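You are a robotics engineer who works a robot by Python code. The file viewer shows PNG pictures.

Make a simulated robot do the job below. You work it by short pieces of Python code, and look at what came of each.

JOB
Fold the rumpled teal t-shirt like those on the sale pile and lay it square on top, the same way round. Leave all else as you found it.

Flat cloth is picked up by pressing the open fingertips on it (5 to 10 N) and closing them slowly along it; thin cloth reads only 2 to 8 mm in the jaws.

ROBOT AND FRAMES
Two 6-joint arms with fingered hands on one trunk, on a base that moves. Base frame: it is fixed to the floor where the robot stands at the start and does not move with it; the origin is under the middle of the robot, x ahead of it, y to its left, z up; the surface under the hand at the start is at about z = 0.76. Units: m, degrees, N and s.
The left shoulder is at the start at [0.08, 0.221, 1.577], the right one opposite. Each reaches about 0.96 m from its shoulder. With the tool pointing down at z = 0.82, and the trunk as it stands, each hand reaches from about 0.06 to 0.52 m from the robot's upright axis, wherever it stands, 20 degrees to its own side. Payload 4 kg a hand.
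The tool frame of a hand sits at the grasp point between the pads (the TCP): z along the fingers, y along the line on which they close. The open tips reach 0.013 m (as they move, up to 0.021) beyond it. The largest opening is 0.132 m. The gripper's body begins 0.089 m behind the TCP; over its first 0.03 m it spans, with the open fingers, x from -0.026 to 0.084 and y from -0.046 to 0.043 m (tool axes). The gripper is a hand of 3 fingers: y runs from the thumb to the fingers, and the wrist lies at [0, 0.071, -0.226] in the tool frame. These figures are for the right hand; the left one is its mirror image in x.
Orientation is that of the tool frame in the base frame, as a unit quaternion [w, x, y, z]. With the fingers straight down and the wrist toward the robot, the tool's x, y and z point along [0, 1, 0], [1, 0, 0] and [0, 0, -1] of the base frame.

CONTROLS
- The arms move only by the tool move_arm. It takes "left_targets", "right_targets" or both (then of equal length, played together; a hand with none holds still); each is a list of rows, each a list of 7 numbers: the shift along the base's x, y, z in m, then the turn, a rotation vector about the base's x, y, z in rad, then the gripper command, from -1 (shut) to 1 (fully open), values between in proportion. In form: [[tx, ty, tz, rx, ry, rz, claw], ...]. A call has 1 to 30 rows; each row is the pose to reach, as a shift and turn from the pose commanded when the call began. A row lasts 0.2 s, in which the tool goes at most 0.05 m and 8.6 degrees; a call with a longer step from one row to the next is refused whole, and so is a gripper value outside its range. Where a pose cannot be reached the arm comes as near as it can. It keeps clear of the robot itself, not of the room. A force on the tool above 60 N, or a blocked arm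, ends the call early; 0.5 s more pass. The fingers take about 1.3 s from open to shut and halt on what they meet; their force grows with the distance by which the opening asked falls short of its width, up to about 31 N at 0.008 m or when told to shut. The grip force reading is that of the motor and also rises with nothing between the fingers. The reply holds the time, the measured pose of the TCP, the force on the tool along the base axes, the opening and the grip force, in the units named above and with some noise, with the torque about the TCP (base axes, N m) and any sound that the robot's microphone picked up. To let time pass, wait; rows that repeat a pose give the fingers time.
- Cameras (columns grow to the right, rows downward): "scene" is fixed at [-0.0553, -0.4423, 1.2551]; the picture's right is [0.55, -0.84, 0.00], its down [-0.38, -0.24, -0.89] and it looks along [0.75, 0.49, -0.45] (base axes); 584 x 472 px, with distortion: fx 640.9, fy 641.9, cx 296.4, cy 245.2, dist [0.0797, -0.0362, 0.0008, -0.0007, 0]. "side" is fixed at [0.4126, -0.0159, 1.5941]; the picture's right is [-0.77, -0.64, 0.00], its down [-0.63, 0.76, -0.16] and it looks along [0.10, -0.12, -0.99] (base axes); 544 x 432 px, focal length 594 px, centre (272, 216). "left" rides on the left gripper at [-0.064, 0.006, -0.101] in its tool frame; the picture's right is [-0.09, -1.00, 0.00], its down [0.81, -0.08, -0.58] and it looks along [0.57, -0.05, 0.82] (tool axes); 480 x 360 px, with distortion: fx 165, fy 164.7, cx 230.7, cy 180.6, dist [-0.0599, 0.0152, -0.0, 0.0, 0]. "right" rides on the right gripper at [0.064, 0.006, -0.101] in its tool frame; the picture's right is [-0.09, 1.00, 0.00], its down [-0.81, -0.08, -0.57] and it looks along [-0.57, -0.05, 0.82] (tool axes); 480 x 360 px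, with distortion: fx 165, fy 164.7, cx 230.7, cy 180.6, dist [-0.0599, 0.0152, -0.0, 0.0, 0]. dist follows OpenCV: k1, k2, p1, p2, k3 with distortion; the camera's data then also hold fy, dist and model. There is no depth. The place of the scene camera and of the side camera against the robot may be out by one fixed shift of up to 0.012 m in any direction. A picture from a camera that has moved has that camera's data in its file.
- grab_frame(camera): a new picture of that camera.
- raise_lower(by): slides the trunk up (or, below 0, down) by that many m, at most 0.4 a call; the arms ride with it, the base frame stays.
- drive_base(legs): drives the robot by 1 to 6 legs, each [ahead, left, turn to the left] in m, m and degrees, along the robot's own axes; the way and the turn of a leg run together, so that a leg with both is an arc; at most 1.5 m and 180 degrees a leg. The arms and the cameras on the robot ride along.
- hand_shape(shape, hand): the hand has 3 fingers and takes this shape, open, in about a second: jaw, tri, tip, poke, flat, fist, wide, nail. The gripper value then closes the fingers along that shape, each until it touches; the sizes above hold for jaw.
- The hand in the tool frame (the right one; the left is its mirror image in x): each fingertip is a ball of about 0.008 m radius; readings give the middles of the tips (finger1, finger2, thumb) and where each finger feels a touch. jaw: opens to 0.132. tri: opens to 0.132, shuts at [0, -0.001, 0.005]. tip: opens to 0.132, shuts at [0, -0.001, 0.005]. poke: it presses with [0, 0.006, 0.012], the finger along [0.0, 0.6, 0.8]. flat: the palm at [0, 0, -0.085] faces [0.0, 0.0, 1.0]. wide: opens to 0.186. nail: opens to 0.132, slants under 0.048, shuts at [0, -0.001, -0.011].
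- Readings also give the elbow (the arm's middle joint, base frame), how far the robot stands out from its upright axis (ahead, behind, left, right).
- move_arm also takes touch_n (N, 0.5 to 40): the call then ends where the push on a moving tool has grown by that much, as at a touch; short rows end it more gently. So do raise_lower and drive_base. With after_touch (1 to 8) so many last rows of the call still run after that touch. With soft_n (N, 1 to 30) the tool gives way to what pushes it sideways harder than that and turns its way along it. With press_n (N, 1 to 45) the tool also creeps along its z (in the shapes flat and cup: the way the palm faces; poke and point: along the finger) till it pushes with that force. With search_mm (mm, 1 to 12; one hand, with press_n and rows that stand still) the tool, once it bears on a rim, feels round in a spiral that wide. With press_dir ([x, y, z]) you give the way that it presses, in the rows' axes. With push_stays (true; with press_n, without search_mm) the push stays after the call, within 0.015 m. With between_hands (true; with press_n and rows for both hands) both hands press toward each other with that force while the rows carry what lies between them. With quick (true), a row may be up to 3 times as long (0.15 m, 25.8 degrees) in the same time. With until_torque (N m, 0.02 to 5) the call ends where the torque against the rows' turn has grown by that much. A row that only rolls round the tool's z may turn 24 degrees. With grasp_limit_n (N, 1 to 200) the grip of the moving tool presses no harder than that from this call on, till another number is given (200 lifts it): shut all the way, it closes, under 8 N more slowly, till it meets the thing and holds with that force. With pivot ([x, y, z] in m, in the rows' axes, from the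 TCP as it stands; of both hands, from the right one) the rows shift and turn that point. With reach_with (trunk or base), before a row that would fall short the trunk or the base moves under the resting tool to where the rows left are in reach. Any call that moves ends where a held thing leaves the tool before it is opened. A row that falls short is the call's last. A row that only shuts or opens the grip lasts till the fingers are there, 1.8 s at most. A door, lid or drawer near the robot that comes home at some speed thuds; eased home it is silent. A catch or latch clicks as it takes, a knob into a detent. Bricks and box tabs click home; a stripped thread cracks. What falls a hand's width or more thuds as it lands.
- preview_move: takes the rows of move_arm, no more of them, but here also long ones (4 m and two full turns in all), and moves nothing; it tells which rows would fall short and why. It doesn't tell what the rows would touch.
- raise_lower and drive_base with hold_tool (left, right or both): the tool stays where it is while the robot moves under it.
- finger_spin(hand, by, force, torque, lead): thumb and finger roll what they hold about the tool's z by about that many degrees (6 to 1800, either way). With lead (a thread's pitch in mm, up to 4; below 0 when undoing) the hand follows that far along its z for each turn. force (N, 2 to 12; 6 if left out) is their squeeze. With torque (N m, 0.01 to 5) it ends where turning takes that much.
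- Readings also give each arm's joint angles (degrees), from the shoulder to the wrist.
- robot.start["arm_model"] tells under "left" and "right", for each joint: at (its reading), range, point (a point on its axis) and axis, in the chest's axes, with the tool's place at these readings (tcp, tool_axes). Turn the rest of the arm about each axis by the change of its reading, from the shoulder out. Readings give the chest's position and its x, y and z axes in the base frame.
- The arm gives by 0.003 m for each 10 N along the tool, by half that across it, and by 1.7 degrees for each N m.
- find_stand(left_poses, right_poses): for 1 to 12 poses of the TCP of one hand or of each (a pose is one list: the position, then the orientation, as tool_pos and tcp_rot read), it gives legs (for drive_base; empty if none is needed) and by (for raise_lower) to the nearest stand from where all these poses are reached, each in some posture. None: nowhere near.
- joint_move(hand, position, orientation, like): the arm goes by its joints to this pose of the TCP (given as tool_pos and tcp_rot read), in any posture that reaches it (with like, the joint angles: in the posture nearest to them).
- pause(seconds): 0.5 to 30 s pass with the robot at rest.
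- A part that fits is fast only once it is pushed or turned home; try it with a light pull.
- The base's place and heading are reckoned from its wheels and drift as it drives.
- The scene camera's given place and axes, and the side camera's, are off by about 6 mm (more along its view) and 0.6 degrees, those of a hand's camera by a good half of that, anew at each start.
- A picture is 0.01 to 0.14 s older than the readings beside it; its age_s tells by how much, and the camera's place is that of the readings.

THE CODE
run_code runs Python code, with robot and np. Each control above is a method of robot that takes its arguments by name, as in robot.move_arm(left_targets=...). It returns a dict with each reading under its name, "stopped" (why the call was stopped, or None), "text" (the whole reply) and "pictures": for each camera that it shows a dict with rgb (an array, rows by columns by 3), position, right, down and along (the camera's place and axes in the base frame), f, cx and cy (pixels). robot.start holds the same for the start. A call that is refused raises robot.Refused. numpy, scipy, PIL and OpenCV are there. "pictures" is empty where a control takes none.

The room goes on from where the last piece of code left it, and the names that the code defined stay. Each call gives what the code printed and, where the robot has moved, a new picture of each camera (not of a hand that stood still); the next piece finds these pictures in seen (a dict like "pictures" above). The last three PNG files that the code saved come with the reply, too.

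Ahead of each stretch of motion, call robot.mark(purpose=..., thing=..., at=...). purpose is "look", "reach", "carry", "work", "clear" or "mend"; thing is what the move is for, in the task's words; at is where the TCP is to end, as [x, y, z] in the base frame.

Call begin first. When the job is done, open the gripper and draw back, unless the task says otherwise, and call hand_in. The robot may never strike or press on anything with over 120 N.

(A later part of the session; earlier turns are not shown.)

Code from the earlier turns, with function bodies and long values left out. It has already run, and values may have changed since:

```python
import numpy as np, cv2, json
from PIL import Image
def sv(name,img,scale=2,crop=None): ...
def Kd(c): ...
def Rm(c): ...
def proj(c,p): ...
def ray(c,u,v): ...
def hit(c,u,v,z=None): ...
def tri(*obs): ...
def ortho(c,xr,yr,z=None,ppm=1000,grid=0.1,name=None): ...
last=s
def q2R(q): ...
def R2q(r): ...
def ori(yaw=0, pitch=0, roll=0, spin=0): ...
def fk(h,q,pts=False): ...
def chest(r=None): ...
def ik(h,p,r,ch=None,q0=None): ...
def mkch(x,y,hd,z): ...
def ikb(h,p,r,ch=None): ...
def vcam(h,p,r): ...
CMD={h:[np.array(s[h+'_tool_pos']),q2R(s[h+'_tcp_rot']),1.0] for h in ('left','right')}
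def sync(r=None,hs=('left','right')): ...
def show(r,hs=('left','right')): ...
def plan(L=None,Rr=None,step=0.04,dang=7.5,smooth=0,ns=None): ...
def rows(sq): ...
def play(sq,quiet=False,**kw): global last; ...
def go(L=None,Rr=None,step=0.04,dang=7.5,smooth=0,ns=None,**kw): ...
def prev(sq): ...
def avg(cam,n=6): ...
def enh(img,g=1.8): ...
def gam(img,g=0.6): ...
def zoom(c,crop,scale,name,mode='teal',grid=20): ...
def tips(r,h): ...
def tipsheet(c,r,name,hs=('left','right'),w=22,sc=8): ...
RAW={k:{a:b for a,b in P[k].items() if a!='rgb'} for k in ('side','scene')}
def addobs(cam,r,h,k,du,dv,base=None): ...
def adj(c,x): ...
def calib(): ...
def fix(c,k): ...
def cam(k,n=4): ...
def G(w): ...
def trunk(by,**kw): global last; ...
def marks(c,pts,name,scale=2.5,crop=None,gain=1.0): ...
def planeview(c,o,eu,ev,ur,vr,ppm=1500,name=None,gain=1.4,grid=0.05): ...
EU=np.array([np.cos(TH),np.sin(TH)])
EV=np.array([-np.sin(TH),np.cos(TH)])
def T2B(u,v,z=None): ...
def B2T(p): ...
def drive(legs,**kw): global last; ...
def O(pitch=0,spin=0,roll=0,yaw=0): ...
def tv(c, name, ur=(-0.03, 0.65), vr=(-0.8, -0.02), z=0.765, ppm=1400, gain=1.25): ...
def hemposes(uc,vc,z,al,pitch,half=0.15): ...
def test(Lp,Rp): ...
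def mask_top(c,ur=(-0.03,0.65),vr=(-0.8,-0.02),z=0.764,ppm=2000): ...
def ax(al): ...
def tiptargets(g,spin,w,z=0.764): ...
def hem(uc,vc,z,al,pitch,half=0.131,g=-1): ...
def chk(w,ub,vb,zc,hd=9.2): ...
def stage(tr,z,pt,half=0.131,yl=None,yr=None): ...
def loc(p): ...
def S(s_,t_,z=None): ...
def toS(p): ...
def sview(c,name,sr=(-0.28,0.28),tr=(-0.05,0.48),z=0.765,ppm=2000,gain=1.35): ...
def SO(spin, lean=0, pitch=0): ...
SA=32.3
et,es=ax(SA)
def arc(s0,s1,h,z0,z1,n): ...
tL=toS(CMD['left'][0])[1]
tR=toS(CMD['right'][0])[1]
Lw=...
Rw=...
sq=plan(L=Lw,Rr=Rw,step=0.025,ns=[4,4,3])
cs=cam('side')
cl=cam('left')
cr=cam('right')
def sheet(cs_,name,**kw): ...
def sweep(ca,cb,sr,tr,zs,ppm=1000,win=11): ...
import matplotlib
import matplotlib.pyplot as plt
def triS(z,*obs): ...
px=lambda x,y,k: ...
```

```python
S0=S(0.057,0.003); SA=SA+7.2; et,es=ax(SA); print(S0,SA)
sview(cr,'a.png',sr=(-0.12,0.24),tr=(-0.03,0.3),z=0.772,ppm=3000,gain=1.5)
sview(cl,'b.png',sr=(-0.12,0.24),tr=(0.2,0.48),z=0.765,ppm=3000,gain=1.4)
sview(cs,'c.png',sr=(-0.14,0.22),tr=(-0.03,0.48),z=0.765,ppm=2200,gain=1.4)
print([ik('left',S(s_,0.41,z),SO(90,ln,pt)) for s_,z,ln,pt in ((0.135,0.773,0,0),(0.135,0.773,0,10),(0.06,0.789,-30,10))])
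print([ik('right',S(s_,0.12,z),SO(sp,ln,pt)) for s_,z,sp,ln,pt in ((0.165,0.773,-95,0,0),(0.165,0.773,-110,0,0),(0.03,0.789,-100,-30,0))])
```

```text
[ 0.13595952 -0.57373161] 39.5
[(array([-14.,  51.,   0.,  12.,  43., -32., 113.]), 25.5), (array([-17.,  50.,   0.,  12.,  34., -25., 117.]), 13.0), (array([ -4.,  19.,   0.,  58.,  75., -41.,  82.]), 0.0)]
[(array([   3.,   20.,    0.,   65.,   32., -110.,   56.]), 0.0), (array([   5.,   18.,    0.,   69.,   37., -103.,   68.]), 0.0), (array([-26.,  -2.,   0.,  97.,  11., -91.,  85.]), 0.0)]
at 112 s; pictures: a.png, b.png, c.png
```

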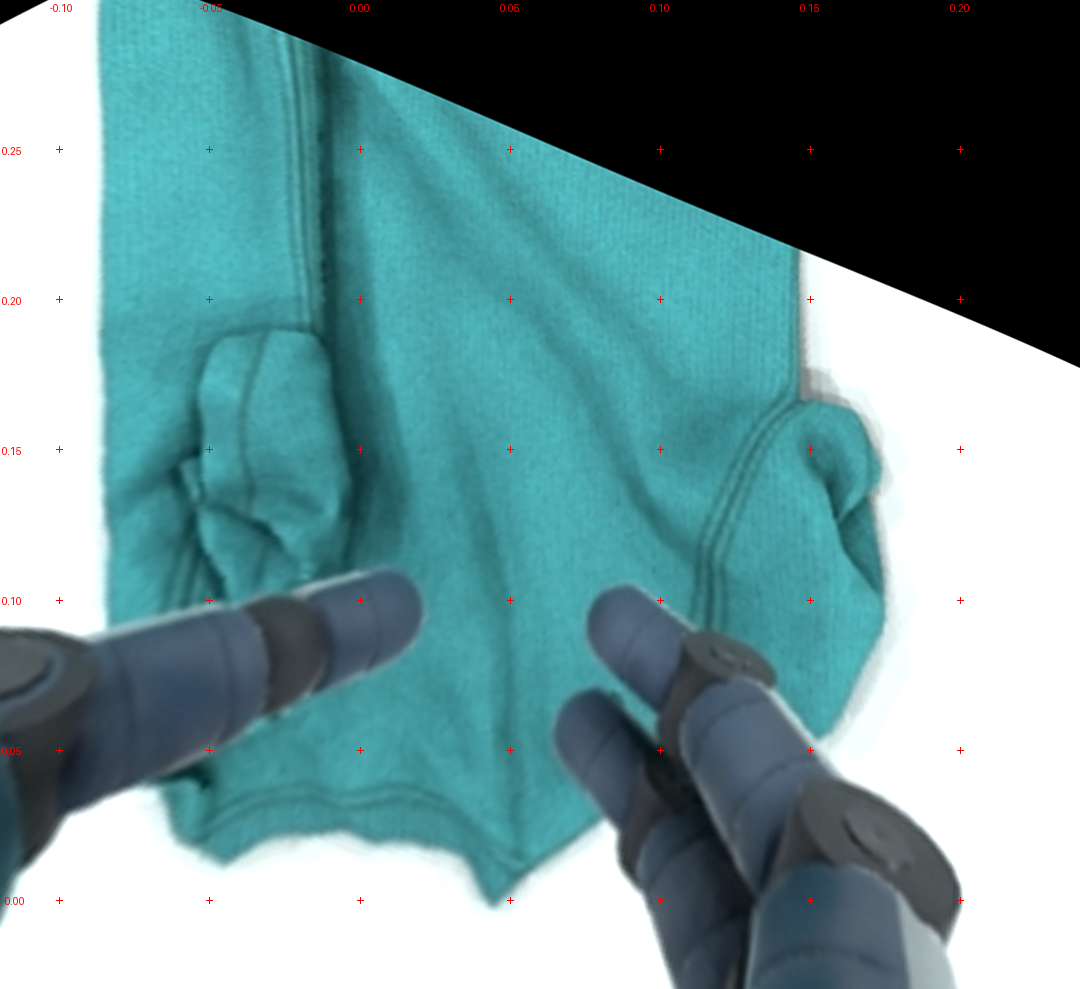

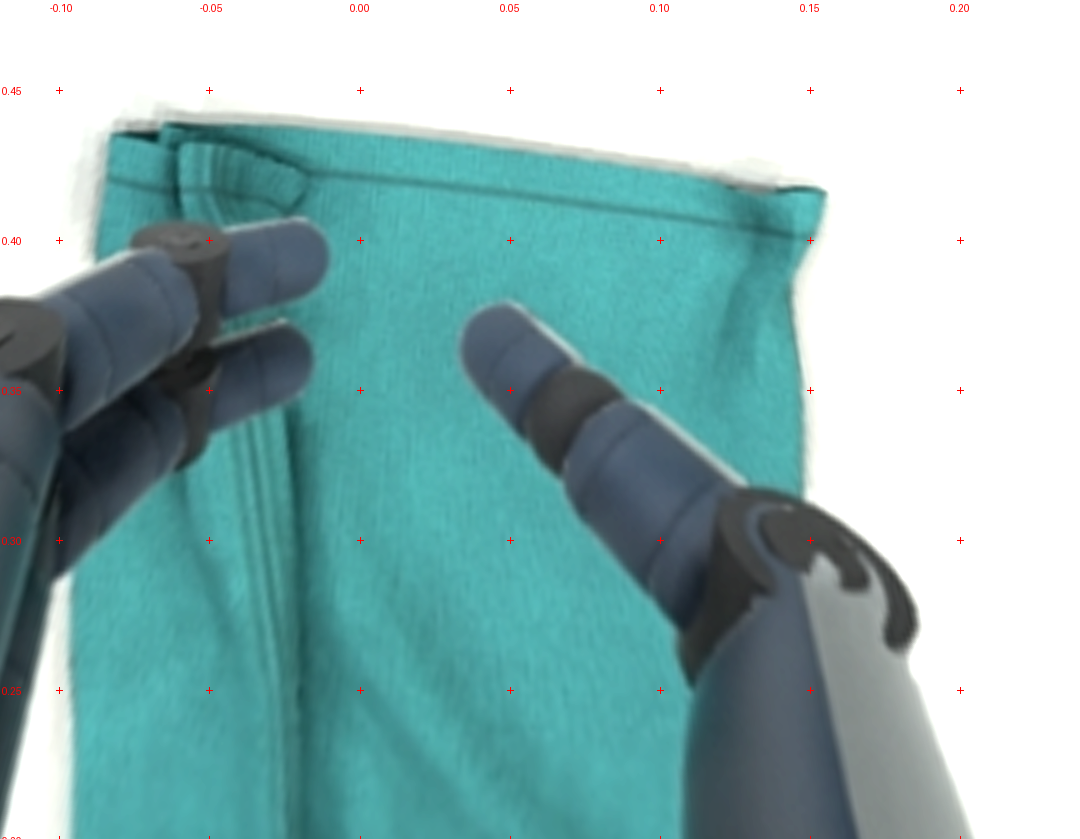

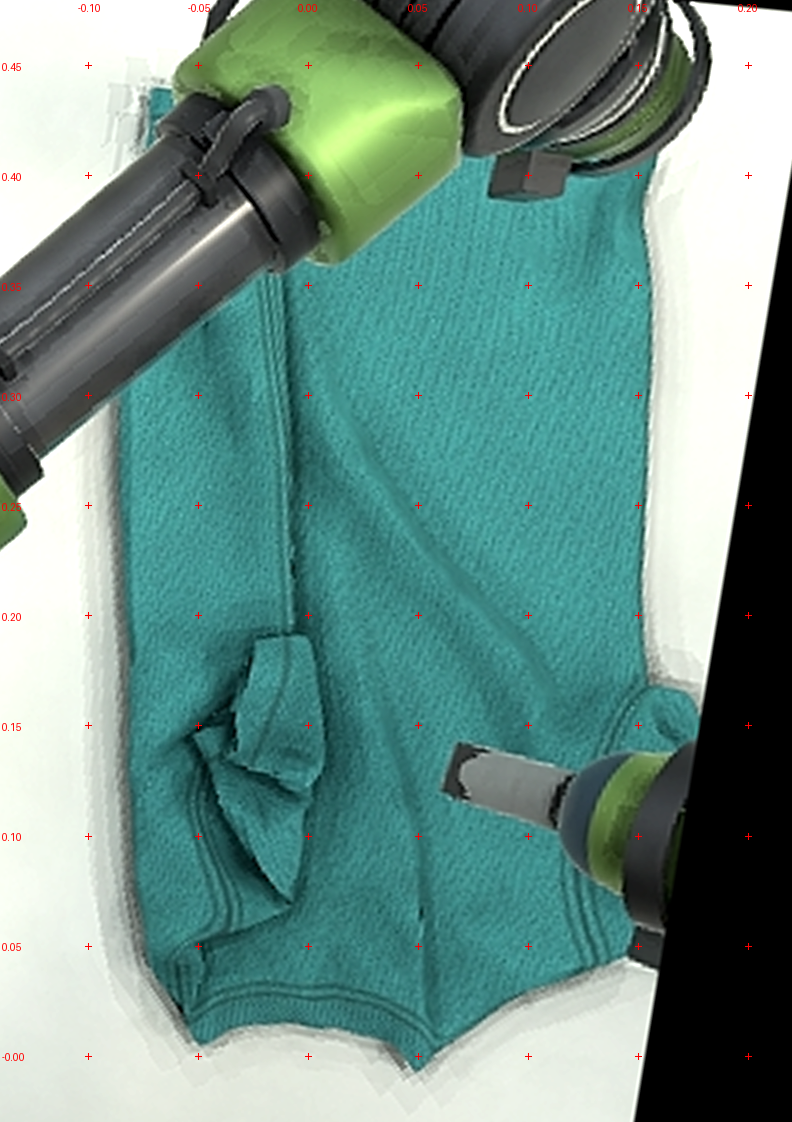

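```python
a=tipsheet(cl,last,'a.png',hs=('left',),w=30,sc=6); b=tipsheet(cr,last,'a.png',hs=('right',),w=30,sc=6)
Image.fromarray(np.hstack([a,b])).save('a.png')
for sp,pt in ((105,10),(112,8),(115,10),(120,5)):
    print(sp,pt,ik('left',S(0.13,0.392,0.773),SO(sp,0,pt)),ik('left',S(0.142,0.407,0.778),SO(sp,-5,pt+5)))
```

```text
105 10 (array([-19.,  49.,   0.,  12.,  10., -18., 153.]), 0.0) (array([-19.,  45.,   0.,  20.,  11., -15., 150.]), 0.0)
112 8 (array([-20.,  50.,   0.,  12.,   0., -18., 169.]), 1.1) (array([-19.,  46.,   0.,  17.,  -2., -13., 169.]), 0.0)
115 10 (array([-20.,  45.,   0.,  22.,  -2., -21., 172.]), 8.4) (array([-19.,  42.,   0.,  25.,  -4., -15., 172.]), 8.2)
120 5 (array([-18.,  53.,   0.,   6.,   4., -15., 172.]), 12.4) (array([-18.,  52.,   0.,   5.,   2.,  -8., 172.]), 11.4)
at 112 s; pictures: a.png
```

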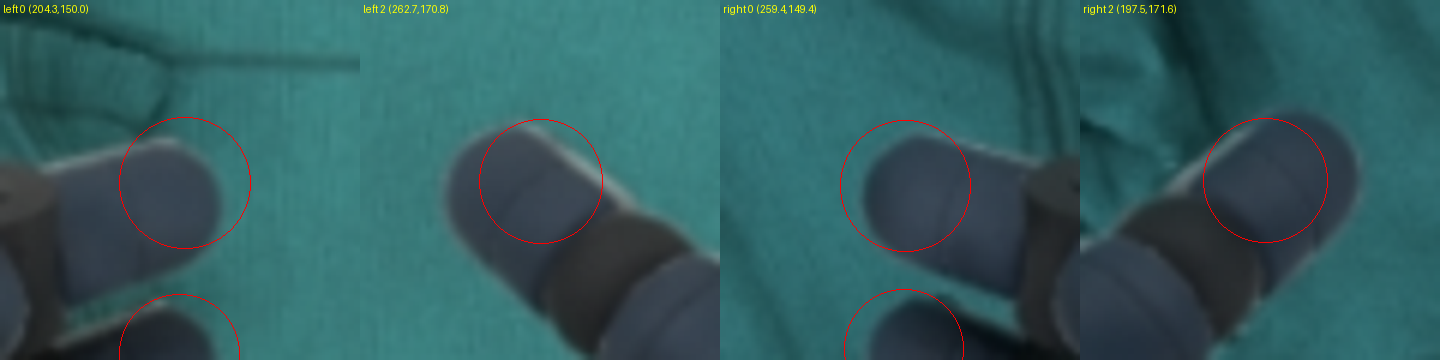

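```python
HC={'left':(0.0033,-0.002),'right':(-0.0033,-0.0005)}
def fixh(c,k):
    c=dict(c); c['position']=np.array(c['position'])+HC[k][0]*np.array(c['right'])+HC[k][1]*np.array(c['down']); return c
def cam(k,n=3):
    c=avg(k,n); return fix(c,k) if k in RAW else fixh(c,k)
ch=(chest()[0]-[0,0,0.05],chest()[1])
for z in (0.773,0.81): print(ik('left',S(0.132,0.392,z),SO(98,0,8),ch),ik('right',S(0.155,0.105,z),SO(-112,0,3),ch),ik('right',S(0.168,0.12,z),SO(-112,0,3),ch))
sq=plan(L=[(S(0.132,0.392,0.865),SO(98,0,8),G(0.024))],Rr=[(S(0.152,0.105,0.868),SO(-112,0,5),G(0.03))],step=0.025); prev(sq)
robot.mark(purpose='reach',thing='teal t-shirt right sleeve and hem corner',at=list(S(0.152,0.105,0.776)))
r=play(sq); r=trunk(-0.05)
cl=cam('left'); cr=cam('right')
sview(cr,'a.png',sr=(0.02,0.24),tr=(-0.01,0.21),z=0.77,ppm=4000,gain=1.5)
sview(cl,'b.png',sr=(0.02,0.24),tr=(0.26,0.48),z=0.765,ppm=4000,gain=1.4)
```

```text
(array([-18.,  40.,   0.,  40.,  15., -40., 146.]), 0.0) (array([   6.,   12.,    0.,   85.,   41., -109.,   74.]), 0.0) (array([   6.,   15.,    0.,   80.,   40., -108.,   73.]), 0.0)
(array([-18.,  38.,   0.,  50.,  13., -48., 148.]), 0.0) (array([   6.,   13.,    0.,   90.,   42., -114.,   78.]), 0.0) (array([   6.,   16.,    0.,   86.,   42., -113.,   78.]), 0.0)
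5 rows; every row is in reach
left fingertips at the last pose, as now bent (base frame): [[0.879, -0.092, 0.86], [0.866, -0.112, 0.857], [0.911, -0.126, 0.861]]
right fingertips at the last pose, as now bent (base frame): [[0.741, -0.36, 0.86], [0.72, -0.371, 0.858], [0.709, -0.325, 0.863]]
t 114.1 stopped: None
  left [0.8898, -0.1128, 0.8639] F [-0.8, -0.4, -1.3] w 0.0251 gf 0.0 q [-18.1, 36.2, 0.0, 54.3, 12.5, -50.1, 148.9]
  right [0.7203, -0.348, 0.8654] F [0.4, -0.5, -0.3] w 0.0284 gf 0.1 q [6.8, 10.6, 0.0, 93.8, 43.6, -113.9, 78.0]
   ["left joints allow a turn about the tool's z of: [50.0, -10.0]", "right joints allow a turn about the tool's z of: [100.0, 0.0]"]
t 115.2 stopped: None
  left [0.8901, -0.1138, 0.815] F [0.3, -0.1, 0.3] w 0.0254 gf 0.1 q [-18.1, 36.1, 0.0, 54.5, 12.5, -50.3, 149.0]
  right [0.7207, -0.3481, 0.8155] F [0.2, -0.2, 0.6] w 0.0284 gf 0.0 q [6.9, 10.6, 0.0, 93.8, 43.6, -113.9, 78.0]
chest [0.1808, -0.2384, 1.3528]
at 115 s; pictures: scene, right, left, side, a.png, b.png
```

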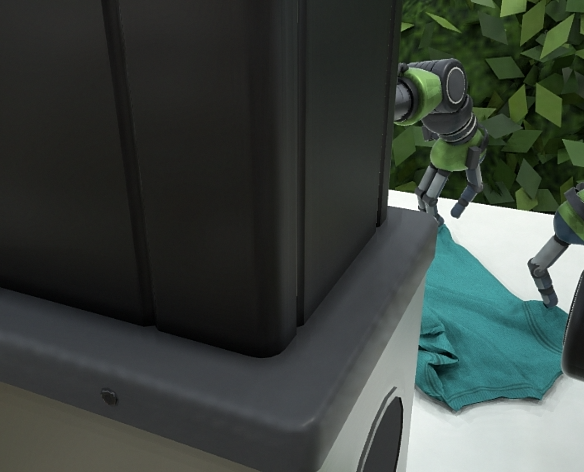

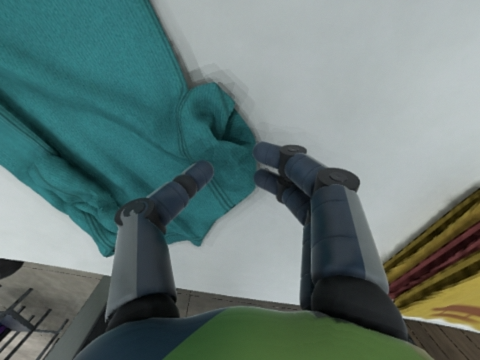

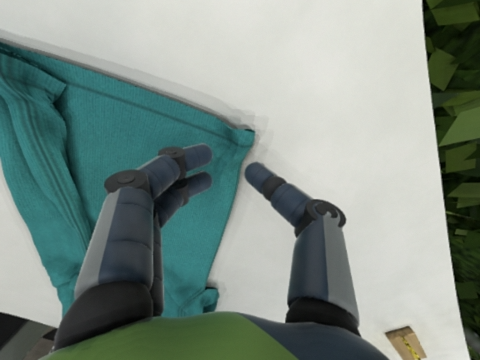

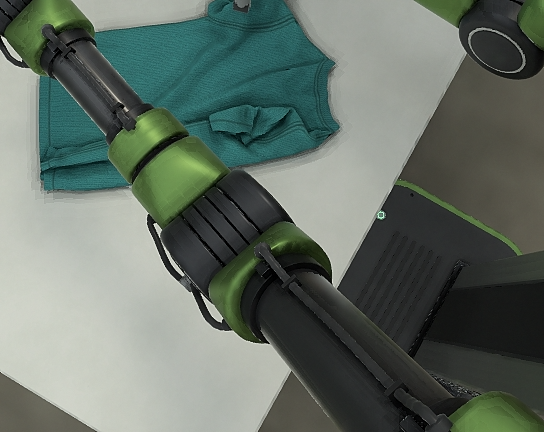

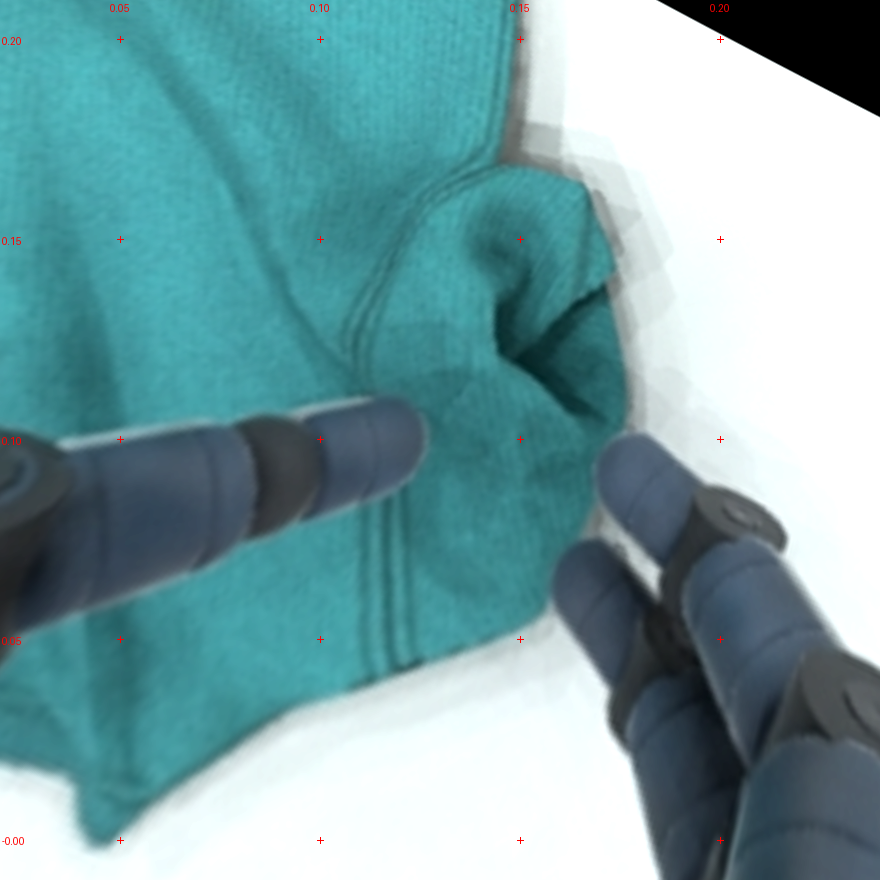

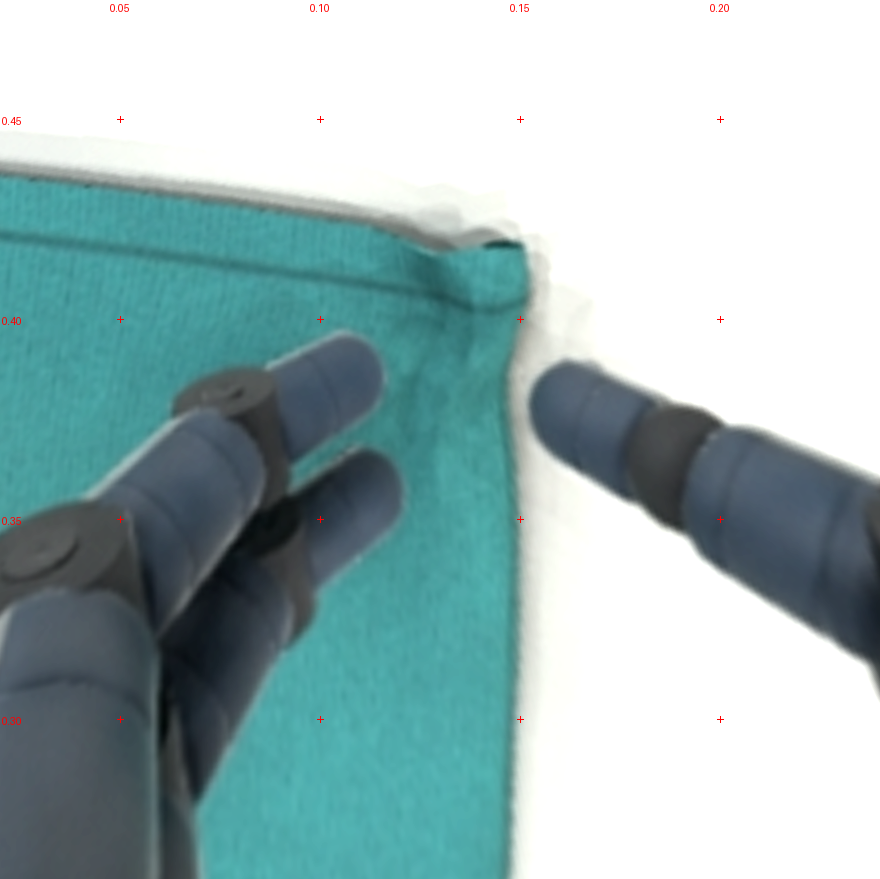

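```python
r=go(L=[(S(0.134,0.395,0.780),SO(96,0,6),G(0.021))],Rr=[(S(0.158,0.108,0.782),SO(-105,0,3),G(0.024))],step=0.013)
robot.mark(purpose='work',thing='teal t-shirt right side: pinch',at=list(S(0.158,0.108,0.774)))
r=go(L=[(None,None,None),(None,None,-1),(None,None,-1)],Rr=[(None,None,None),(None,None,-1),(None,None,-1)],ns=[1,5,2],press_n=6)
cl=cam('left'); cr=cam('right'); cs=cam('side')
marks(cl,[],'a.png',4,(110,60,370,260),gain=1.4); marks(cr,[],'b.png',4,(110,40,370,260),gain=1.4)
sview(cs,'c.png',sr=(-0.14,0.22),tr=(-0.03,0.48),z=0.765,ppm=2000,gain=1.4)
print(toS(CMD['left'][0]),toS(CMD['right'][0]))
```

```text
t 117.0 stopped: None
  left [0.8939, -0.1133, 0.7783] F [-0.4, 0.6, 0.1] w 0.0207 gf 0.0 q [-17.1, 40.3, 0.0, 41.2, 18.8, -43.7, 142.1]
  right [0.7279, -0.346, 0.7825] F [-0.3, 0.0, -0.7] w 0.0252 gf 0.0 q [5.5, 13.4, 0.0, 84.8, 39.5, -113.9, 69.4]
   ["left joints allow a turn about the tool's z of: [30.0, -10.0]", "right joints allow a turn about the tool's z of: [100.0, 0.0]"]
  [left off by 0.0065]
  [right off by 0.0078]
t 120.7 stopped: None
  left [0.8961, -0.114, 0.7737] F [-0.8, 0.3, 4.8] w 0.0084 gf 31.3 q [-17.1, 41.5, 0.0, 38.0, 19.6, -41.8, 141.1]
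  right [0.728, -0.346, 0.7743] F [-2.3, 0.1, 5.9] w 0.0083 gf 30.7 q [5.5, 13.5, 0.0, 82.8, 39.0, -112.6, 68.2]
   ["left joints allow a turn about the tool's z of: [20.0, -10.0]", "right joints allow a turn about the tool's z of: [100.0, 0.0]"]
[0.13547889 0.39504255] [0.15832659 0.10945615]
at 122 s; pictures: scene, right, left, side, a.png, b.png, c.png
```

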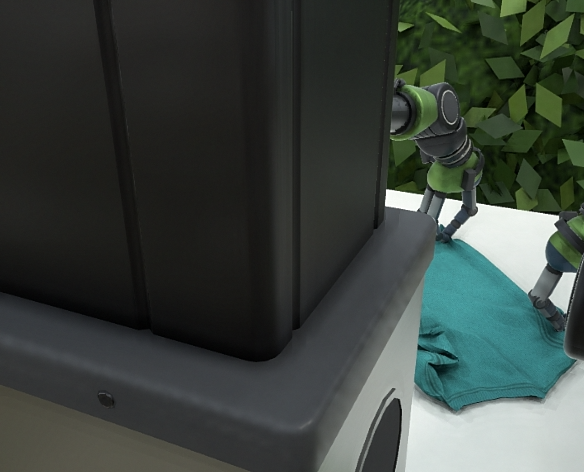

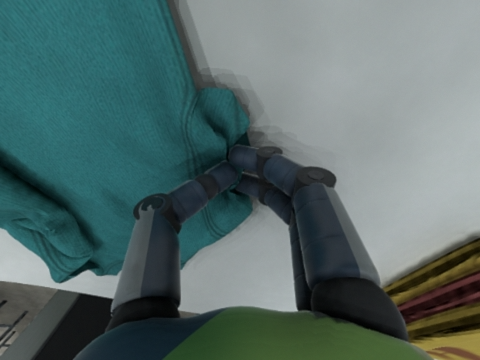

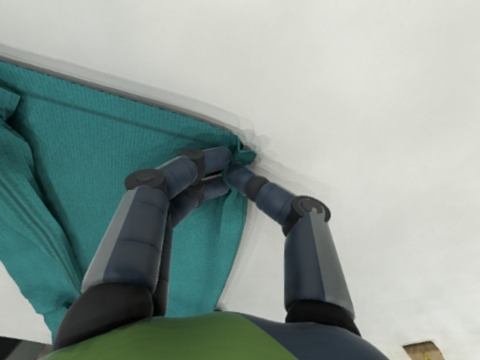

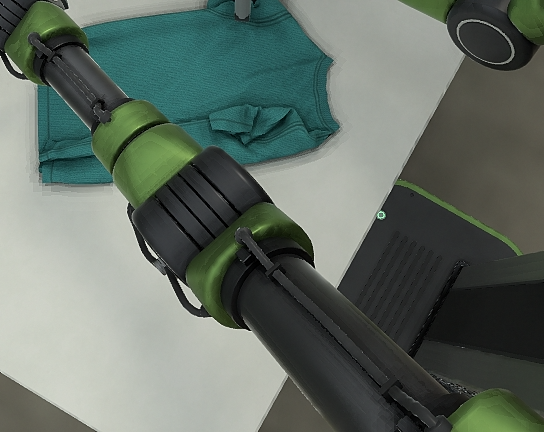

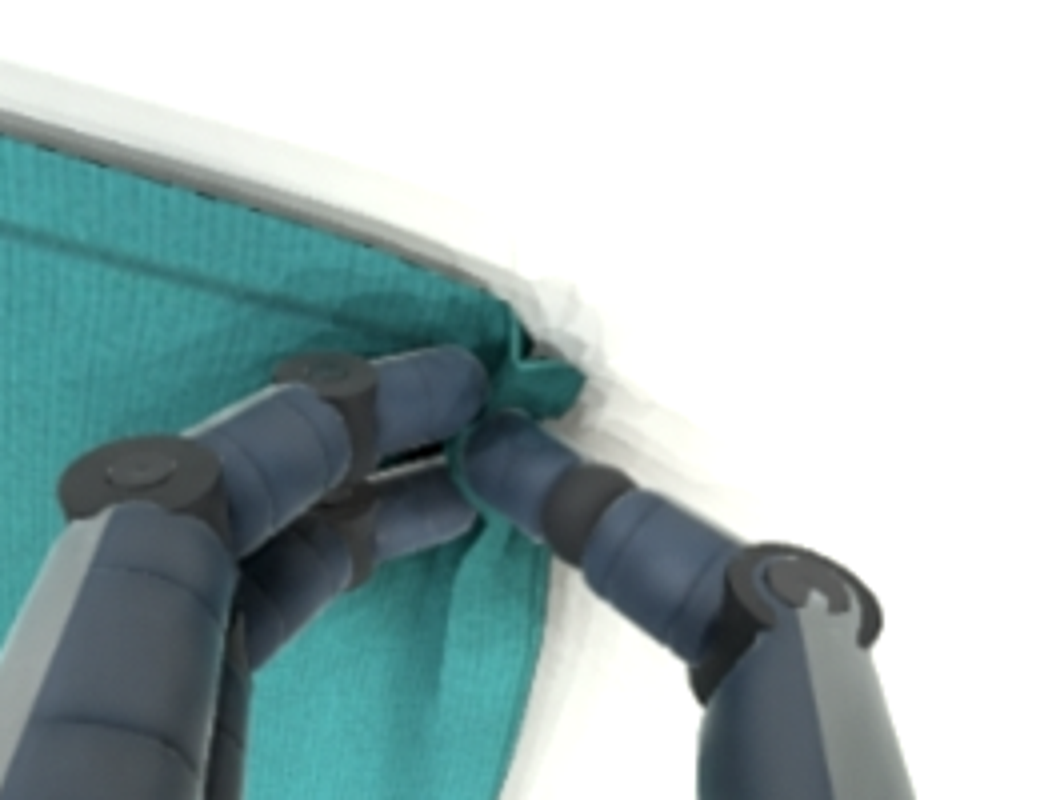

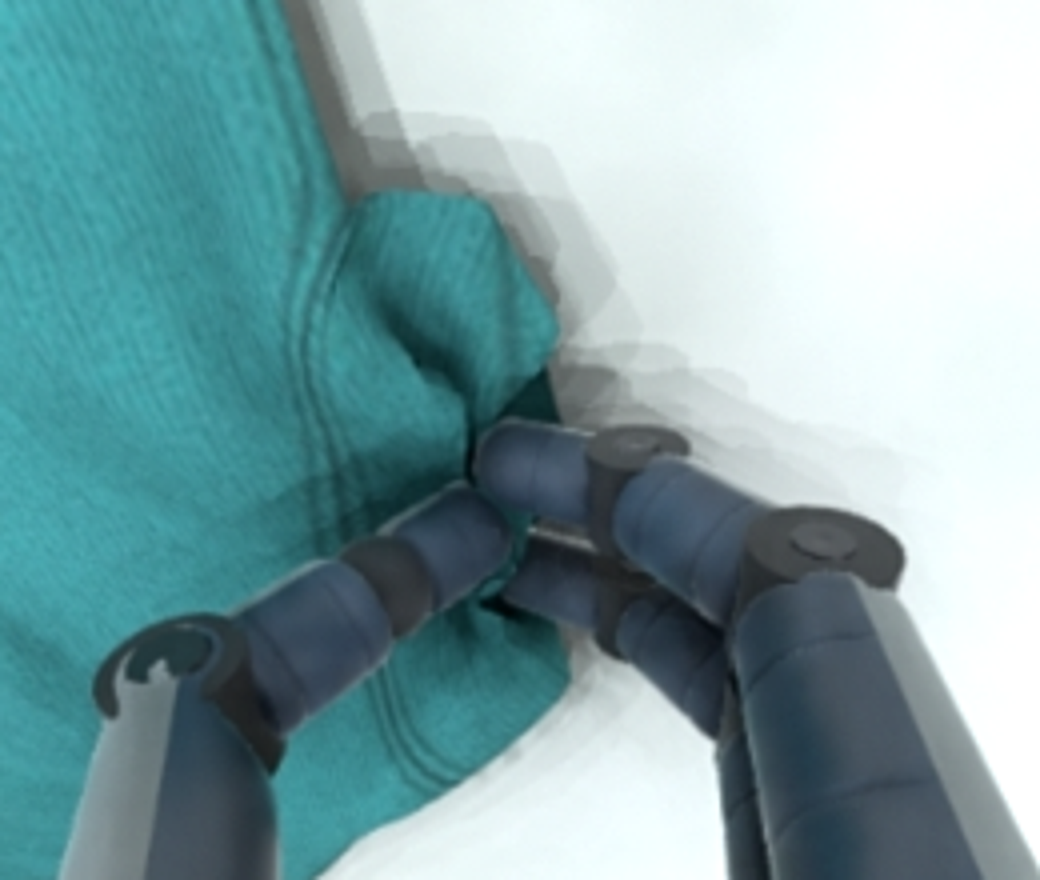

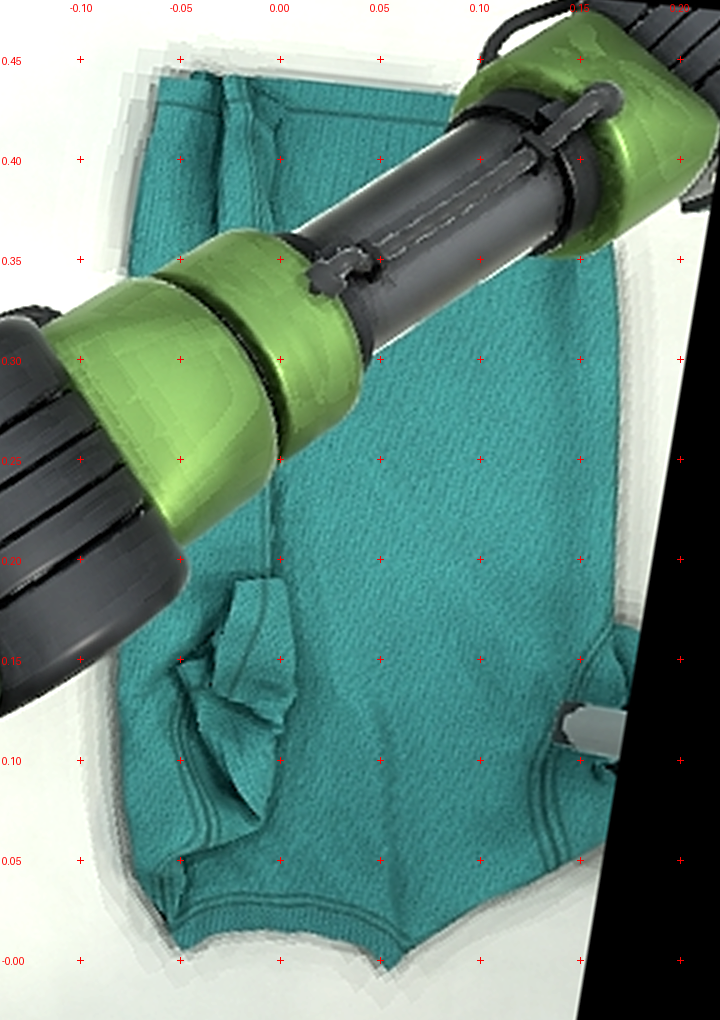

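```python
S0=S(-0.002,0.001); SA=37.3; et,es=ax(SA)
sL=toS(CMD['left'][0]); sR=toS(CMD['right'][0]); print(sL,sR)
n=12
aL=arc(sL[0],0.054,0.032,CMD['left'][0][2],0.790,n); aR=arc(sR[0],0.048,0.048,CMD['right'][0][2],0.790,n)
sq={'left':[(S(a,sL[1]+0.003*k,z),SO(98-6*k,-30*k,6),-1) for a,z,k in aL],'right':[(S(a,sR[1]+0.003*k,z),SO(-103+6*k,-30*min(1,k*1.3),3+4*np.sin(np.pi*k)),-1) for a,z,k in aR]}
prev(sq)
```

```text
[0.12225112 0.39902962] [0.15604502 0.11453079]
12 rows; every row is in reach
left fingertips at the last pose, as now bent (base frame): [[0.852, -0.053, 0.782], [0.836, -0.071, 0.78], [0.851, -0.068, 0.789]]
right fingertips at the last pose, as now bent (base frame): [[0.662, -0.267, 0.788], [0.645, -0.284, 0.786], [0.647, -0.267, 0.784]]
at 122 s; pictures: scene, side
```

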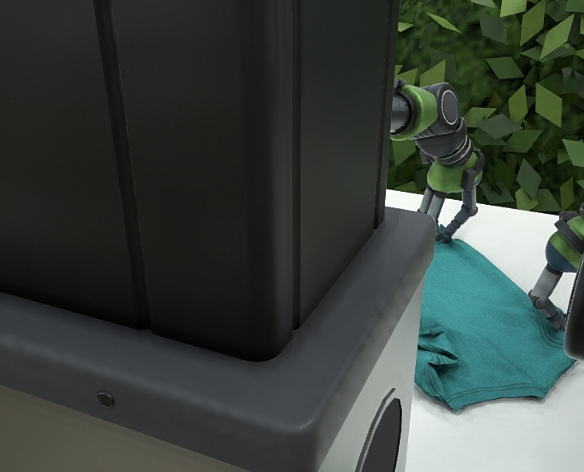

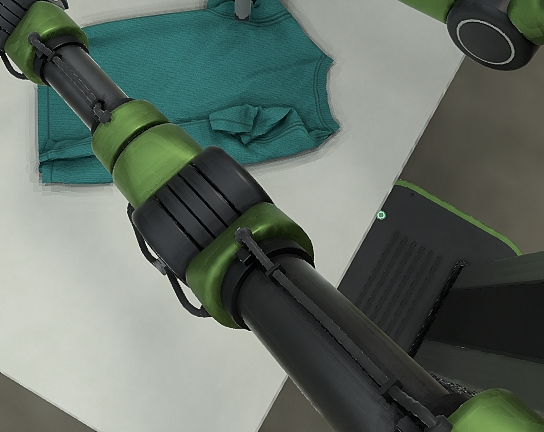

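```python
robot.mark(purpose='work',thing='teal t-shirt: fold the right side in',at=list(sq['right'][-1][0]))
r=play(sq)
cs=cam('side'); cl=cam('left'); cr=cam('right')
kw=dict(sr=(-0.13,0.15),tr=(-0.03,0.47),z=0.768,ppm=2000,gain=1.45)
sheet([cs,cr,cl],'a.png',**kw); marks(cl,[],'b.png',gain=1.4); marks(cr,[],'c.png',gain=1.4)
```

```text
t 125.2 stopped: None
  left [0.8486, -0.0652, 0.785] F [-0.5, 0.0, -0.4] w 0.0083 gf 31.7 q [-3.8, 17.4, 0.0, 68.9, 65.8, -46.2, 99.4]
  right [0.6496, -0.2688, 0.7857] F [-0.3, 0.5, 0.3] w 0.0082 gf 31.2 q [-23.3, -2.9, 0.0, 105.8, 11.3, -97.7, 82.7]
   ["left joints allow a turn about the tool's z of: [300.0, -30.0]", "right joints allow a turn about the tool's z of: [80.0, -30.0]"]
at 125 s; pictures: scene, right, left, side, a.png, b.png, c.png
```

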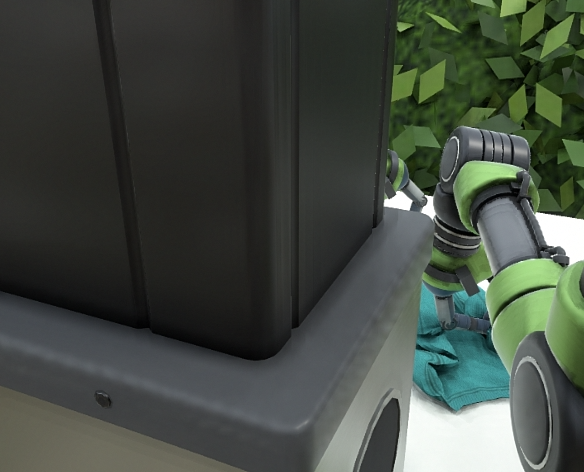

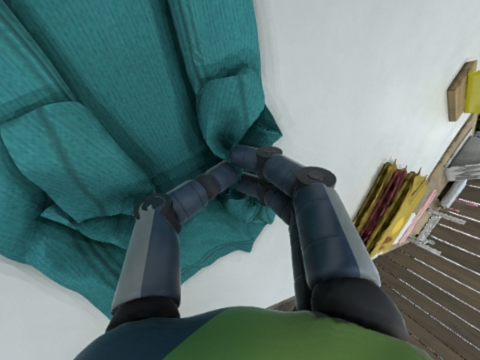

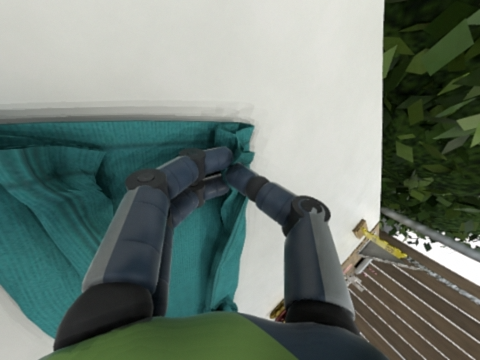

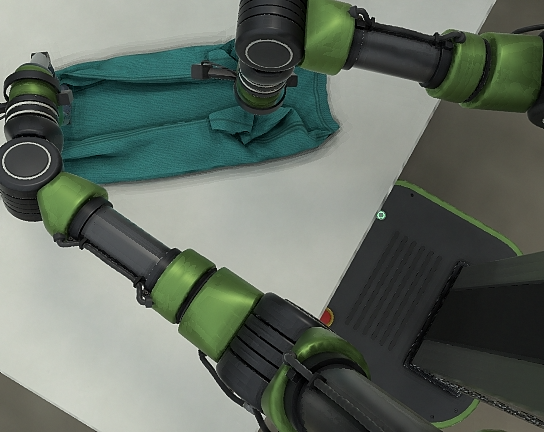

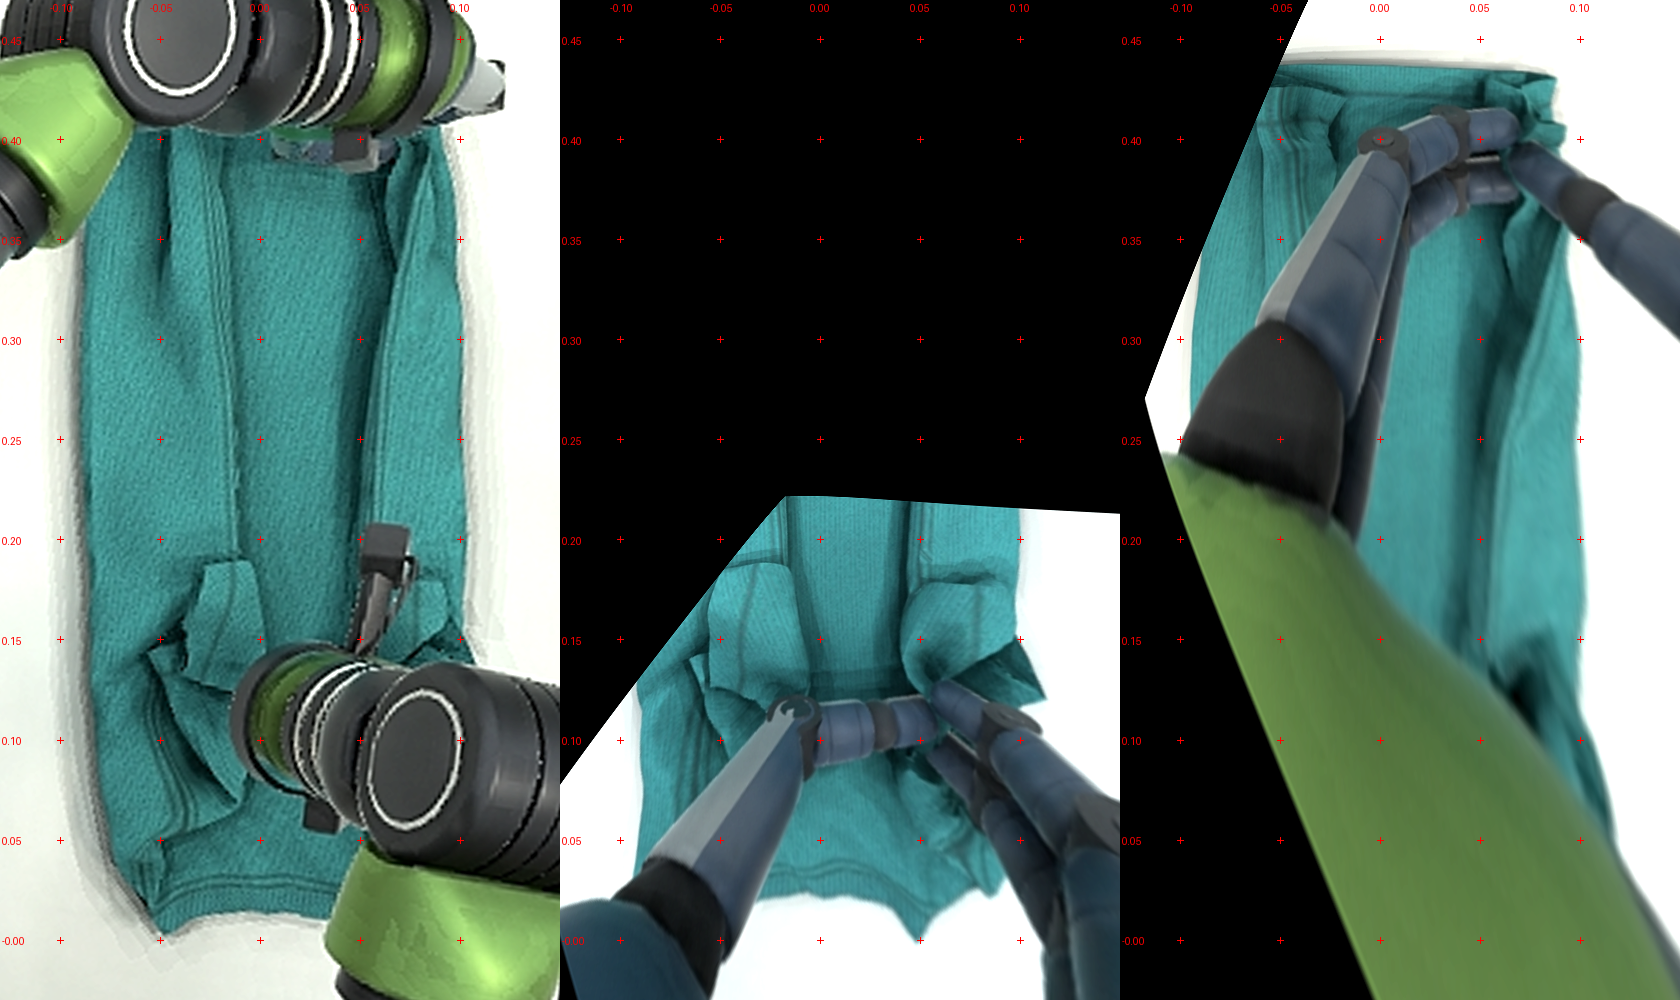

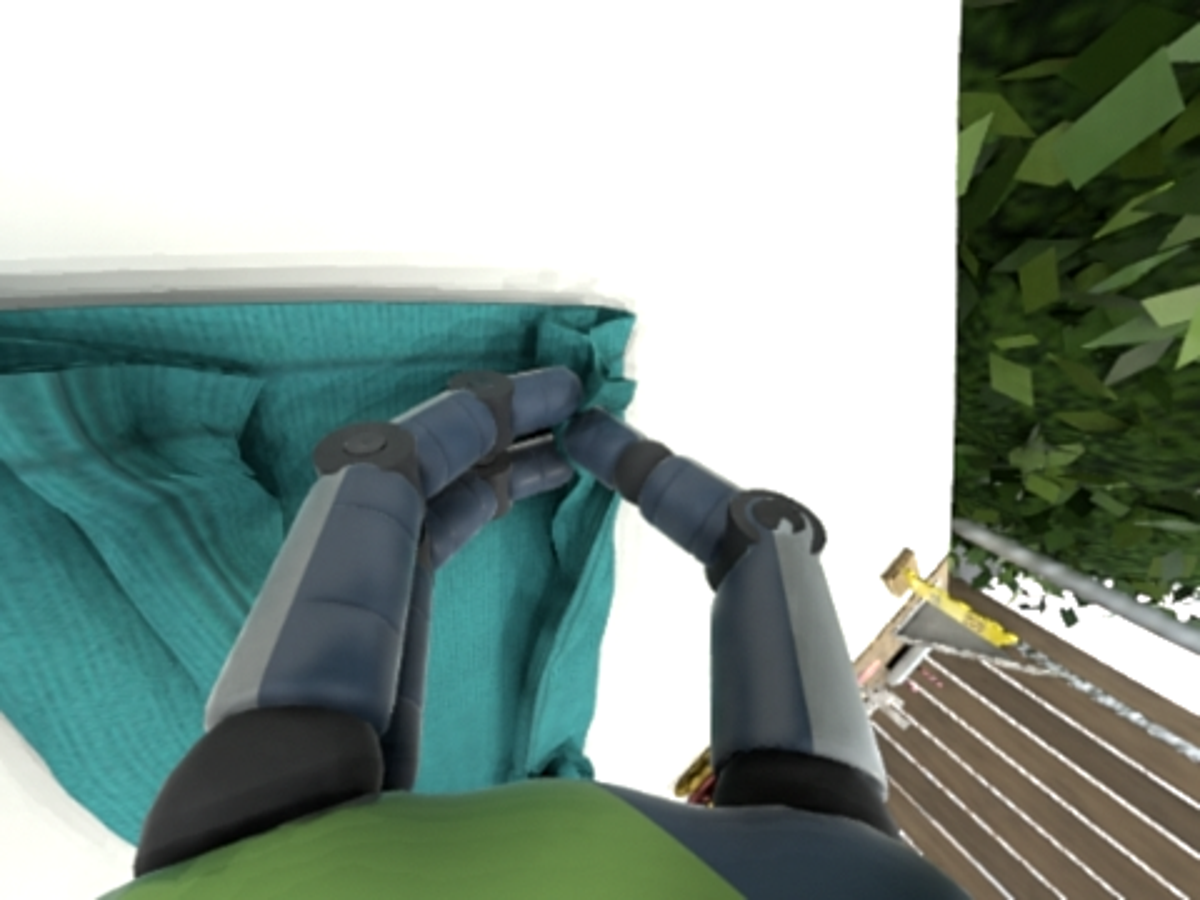

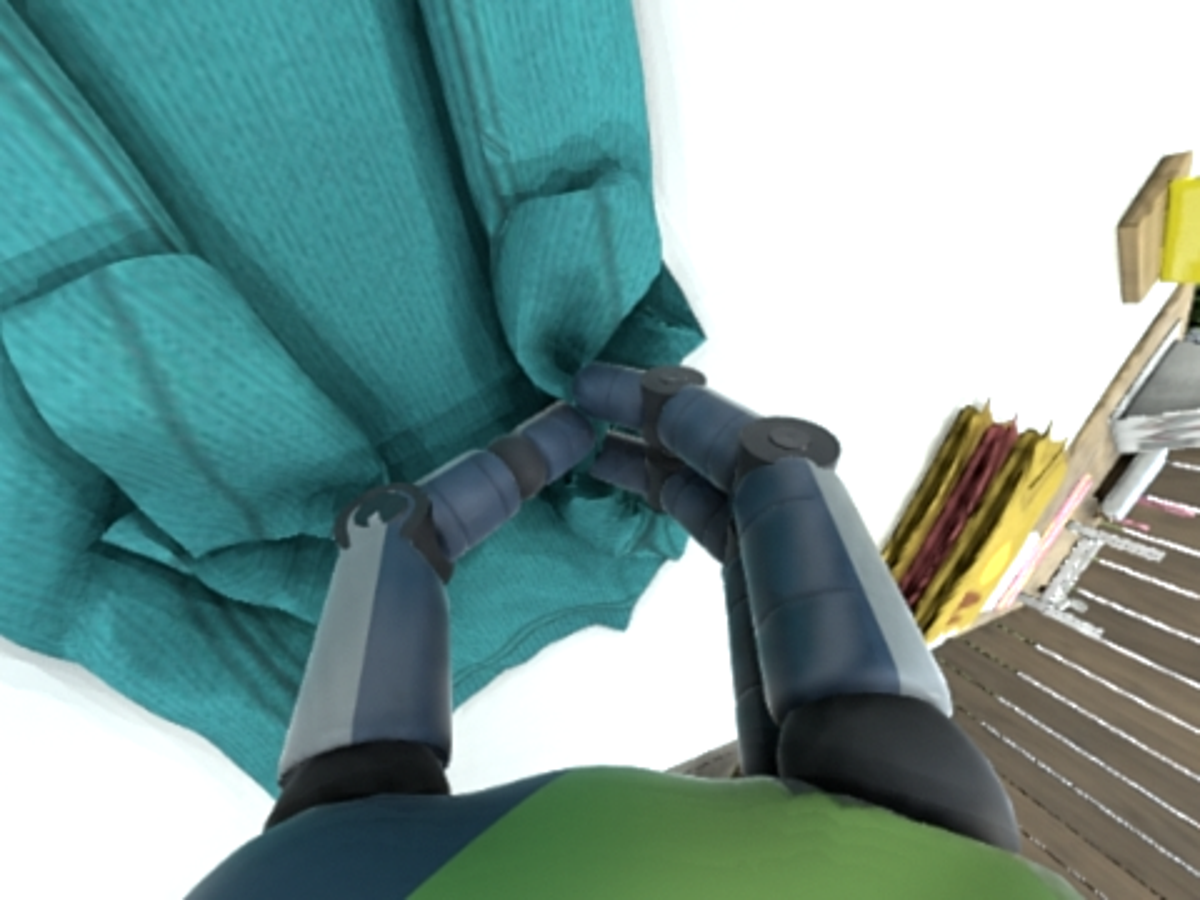

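```python
sL=toS(CMD['left'][0]); sR=toS(CMD['right'][0])
n=6
aL=arc(sL[0],0.030,0.008,0.790,0.788,n); aR=arc(sR[0],0.021,0.010,0.790,0.788,n)
sq={'left':[(S(a,sL[1],z),SO(92,-30,6),-1) for a,z,k in aL],'right':[(S(a,sR[1]+0.002*k,z),SO(-97,-30+5*k,3),-1) for a,z,k in aR]}
robot.mark(purpose='work',thing='teal t-shirt: fold the right side in',at=list(sq['right'][-1][0]))
r=play(sq)
cs=cam('side'); cl=cam('left'); cr=cam('right')
sheet([cs,cr,cl],'a.png',**kw); marks(cl,[],'b.png',gain=1.4); marks(cr,[],'c.png',gain=1.4)
```

```text
t 127.0 stopped: None
  left [0.8293, -0.0486, 0.7843] F [0.3, 0.1, 0.6] w 0.0083 gf 30.4 q [-1.6, 14.7, 0.0, 72.4, 65.9, -48.4, 99.1]
  right [0.6312, -0.25, 0.7862] F [-0.2, 0.1, 0.1] w 0.0082 gf 31.5 q [-24.4, -2.9, 0.0, 106.4, 16.2, -99.0, 84.7]
   ["left joints allow a turn about the tool's z of: [310.0, -40.0]", "right joints allow a turn about the tool's z of: [80.0, -20.0]"]
at 128 s; pictures: scene, right, left, side, a.png, b.png, c.png
```

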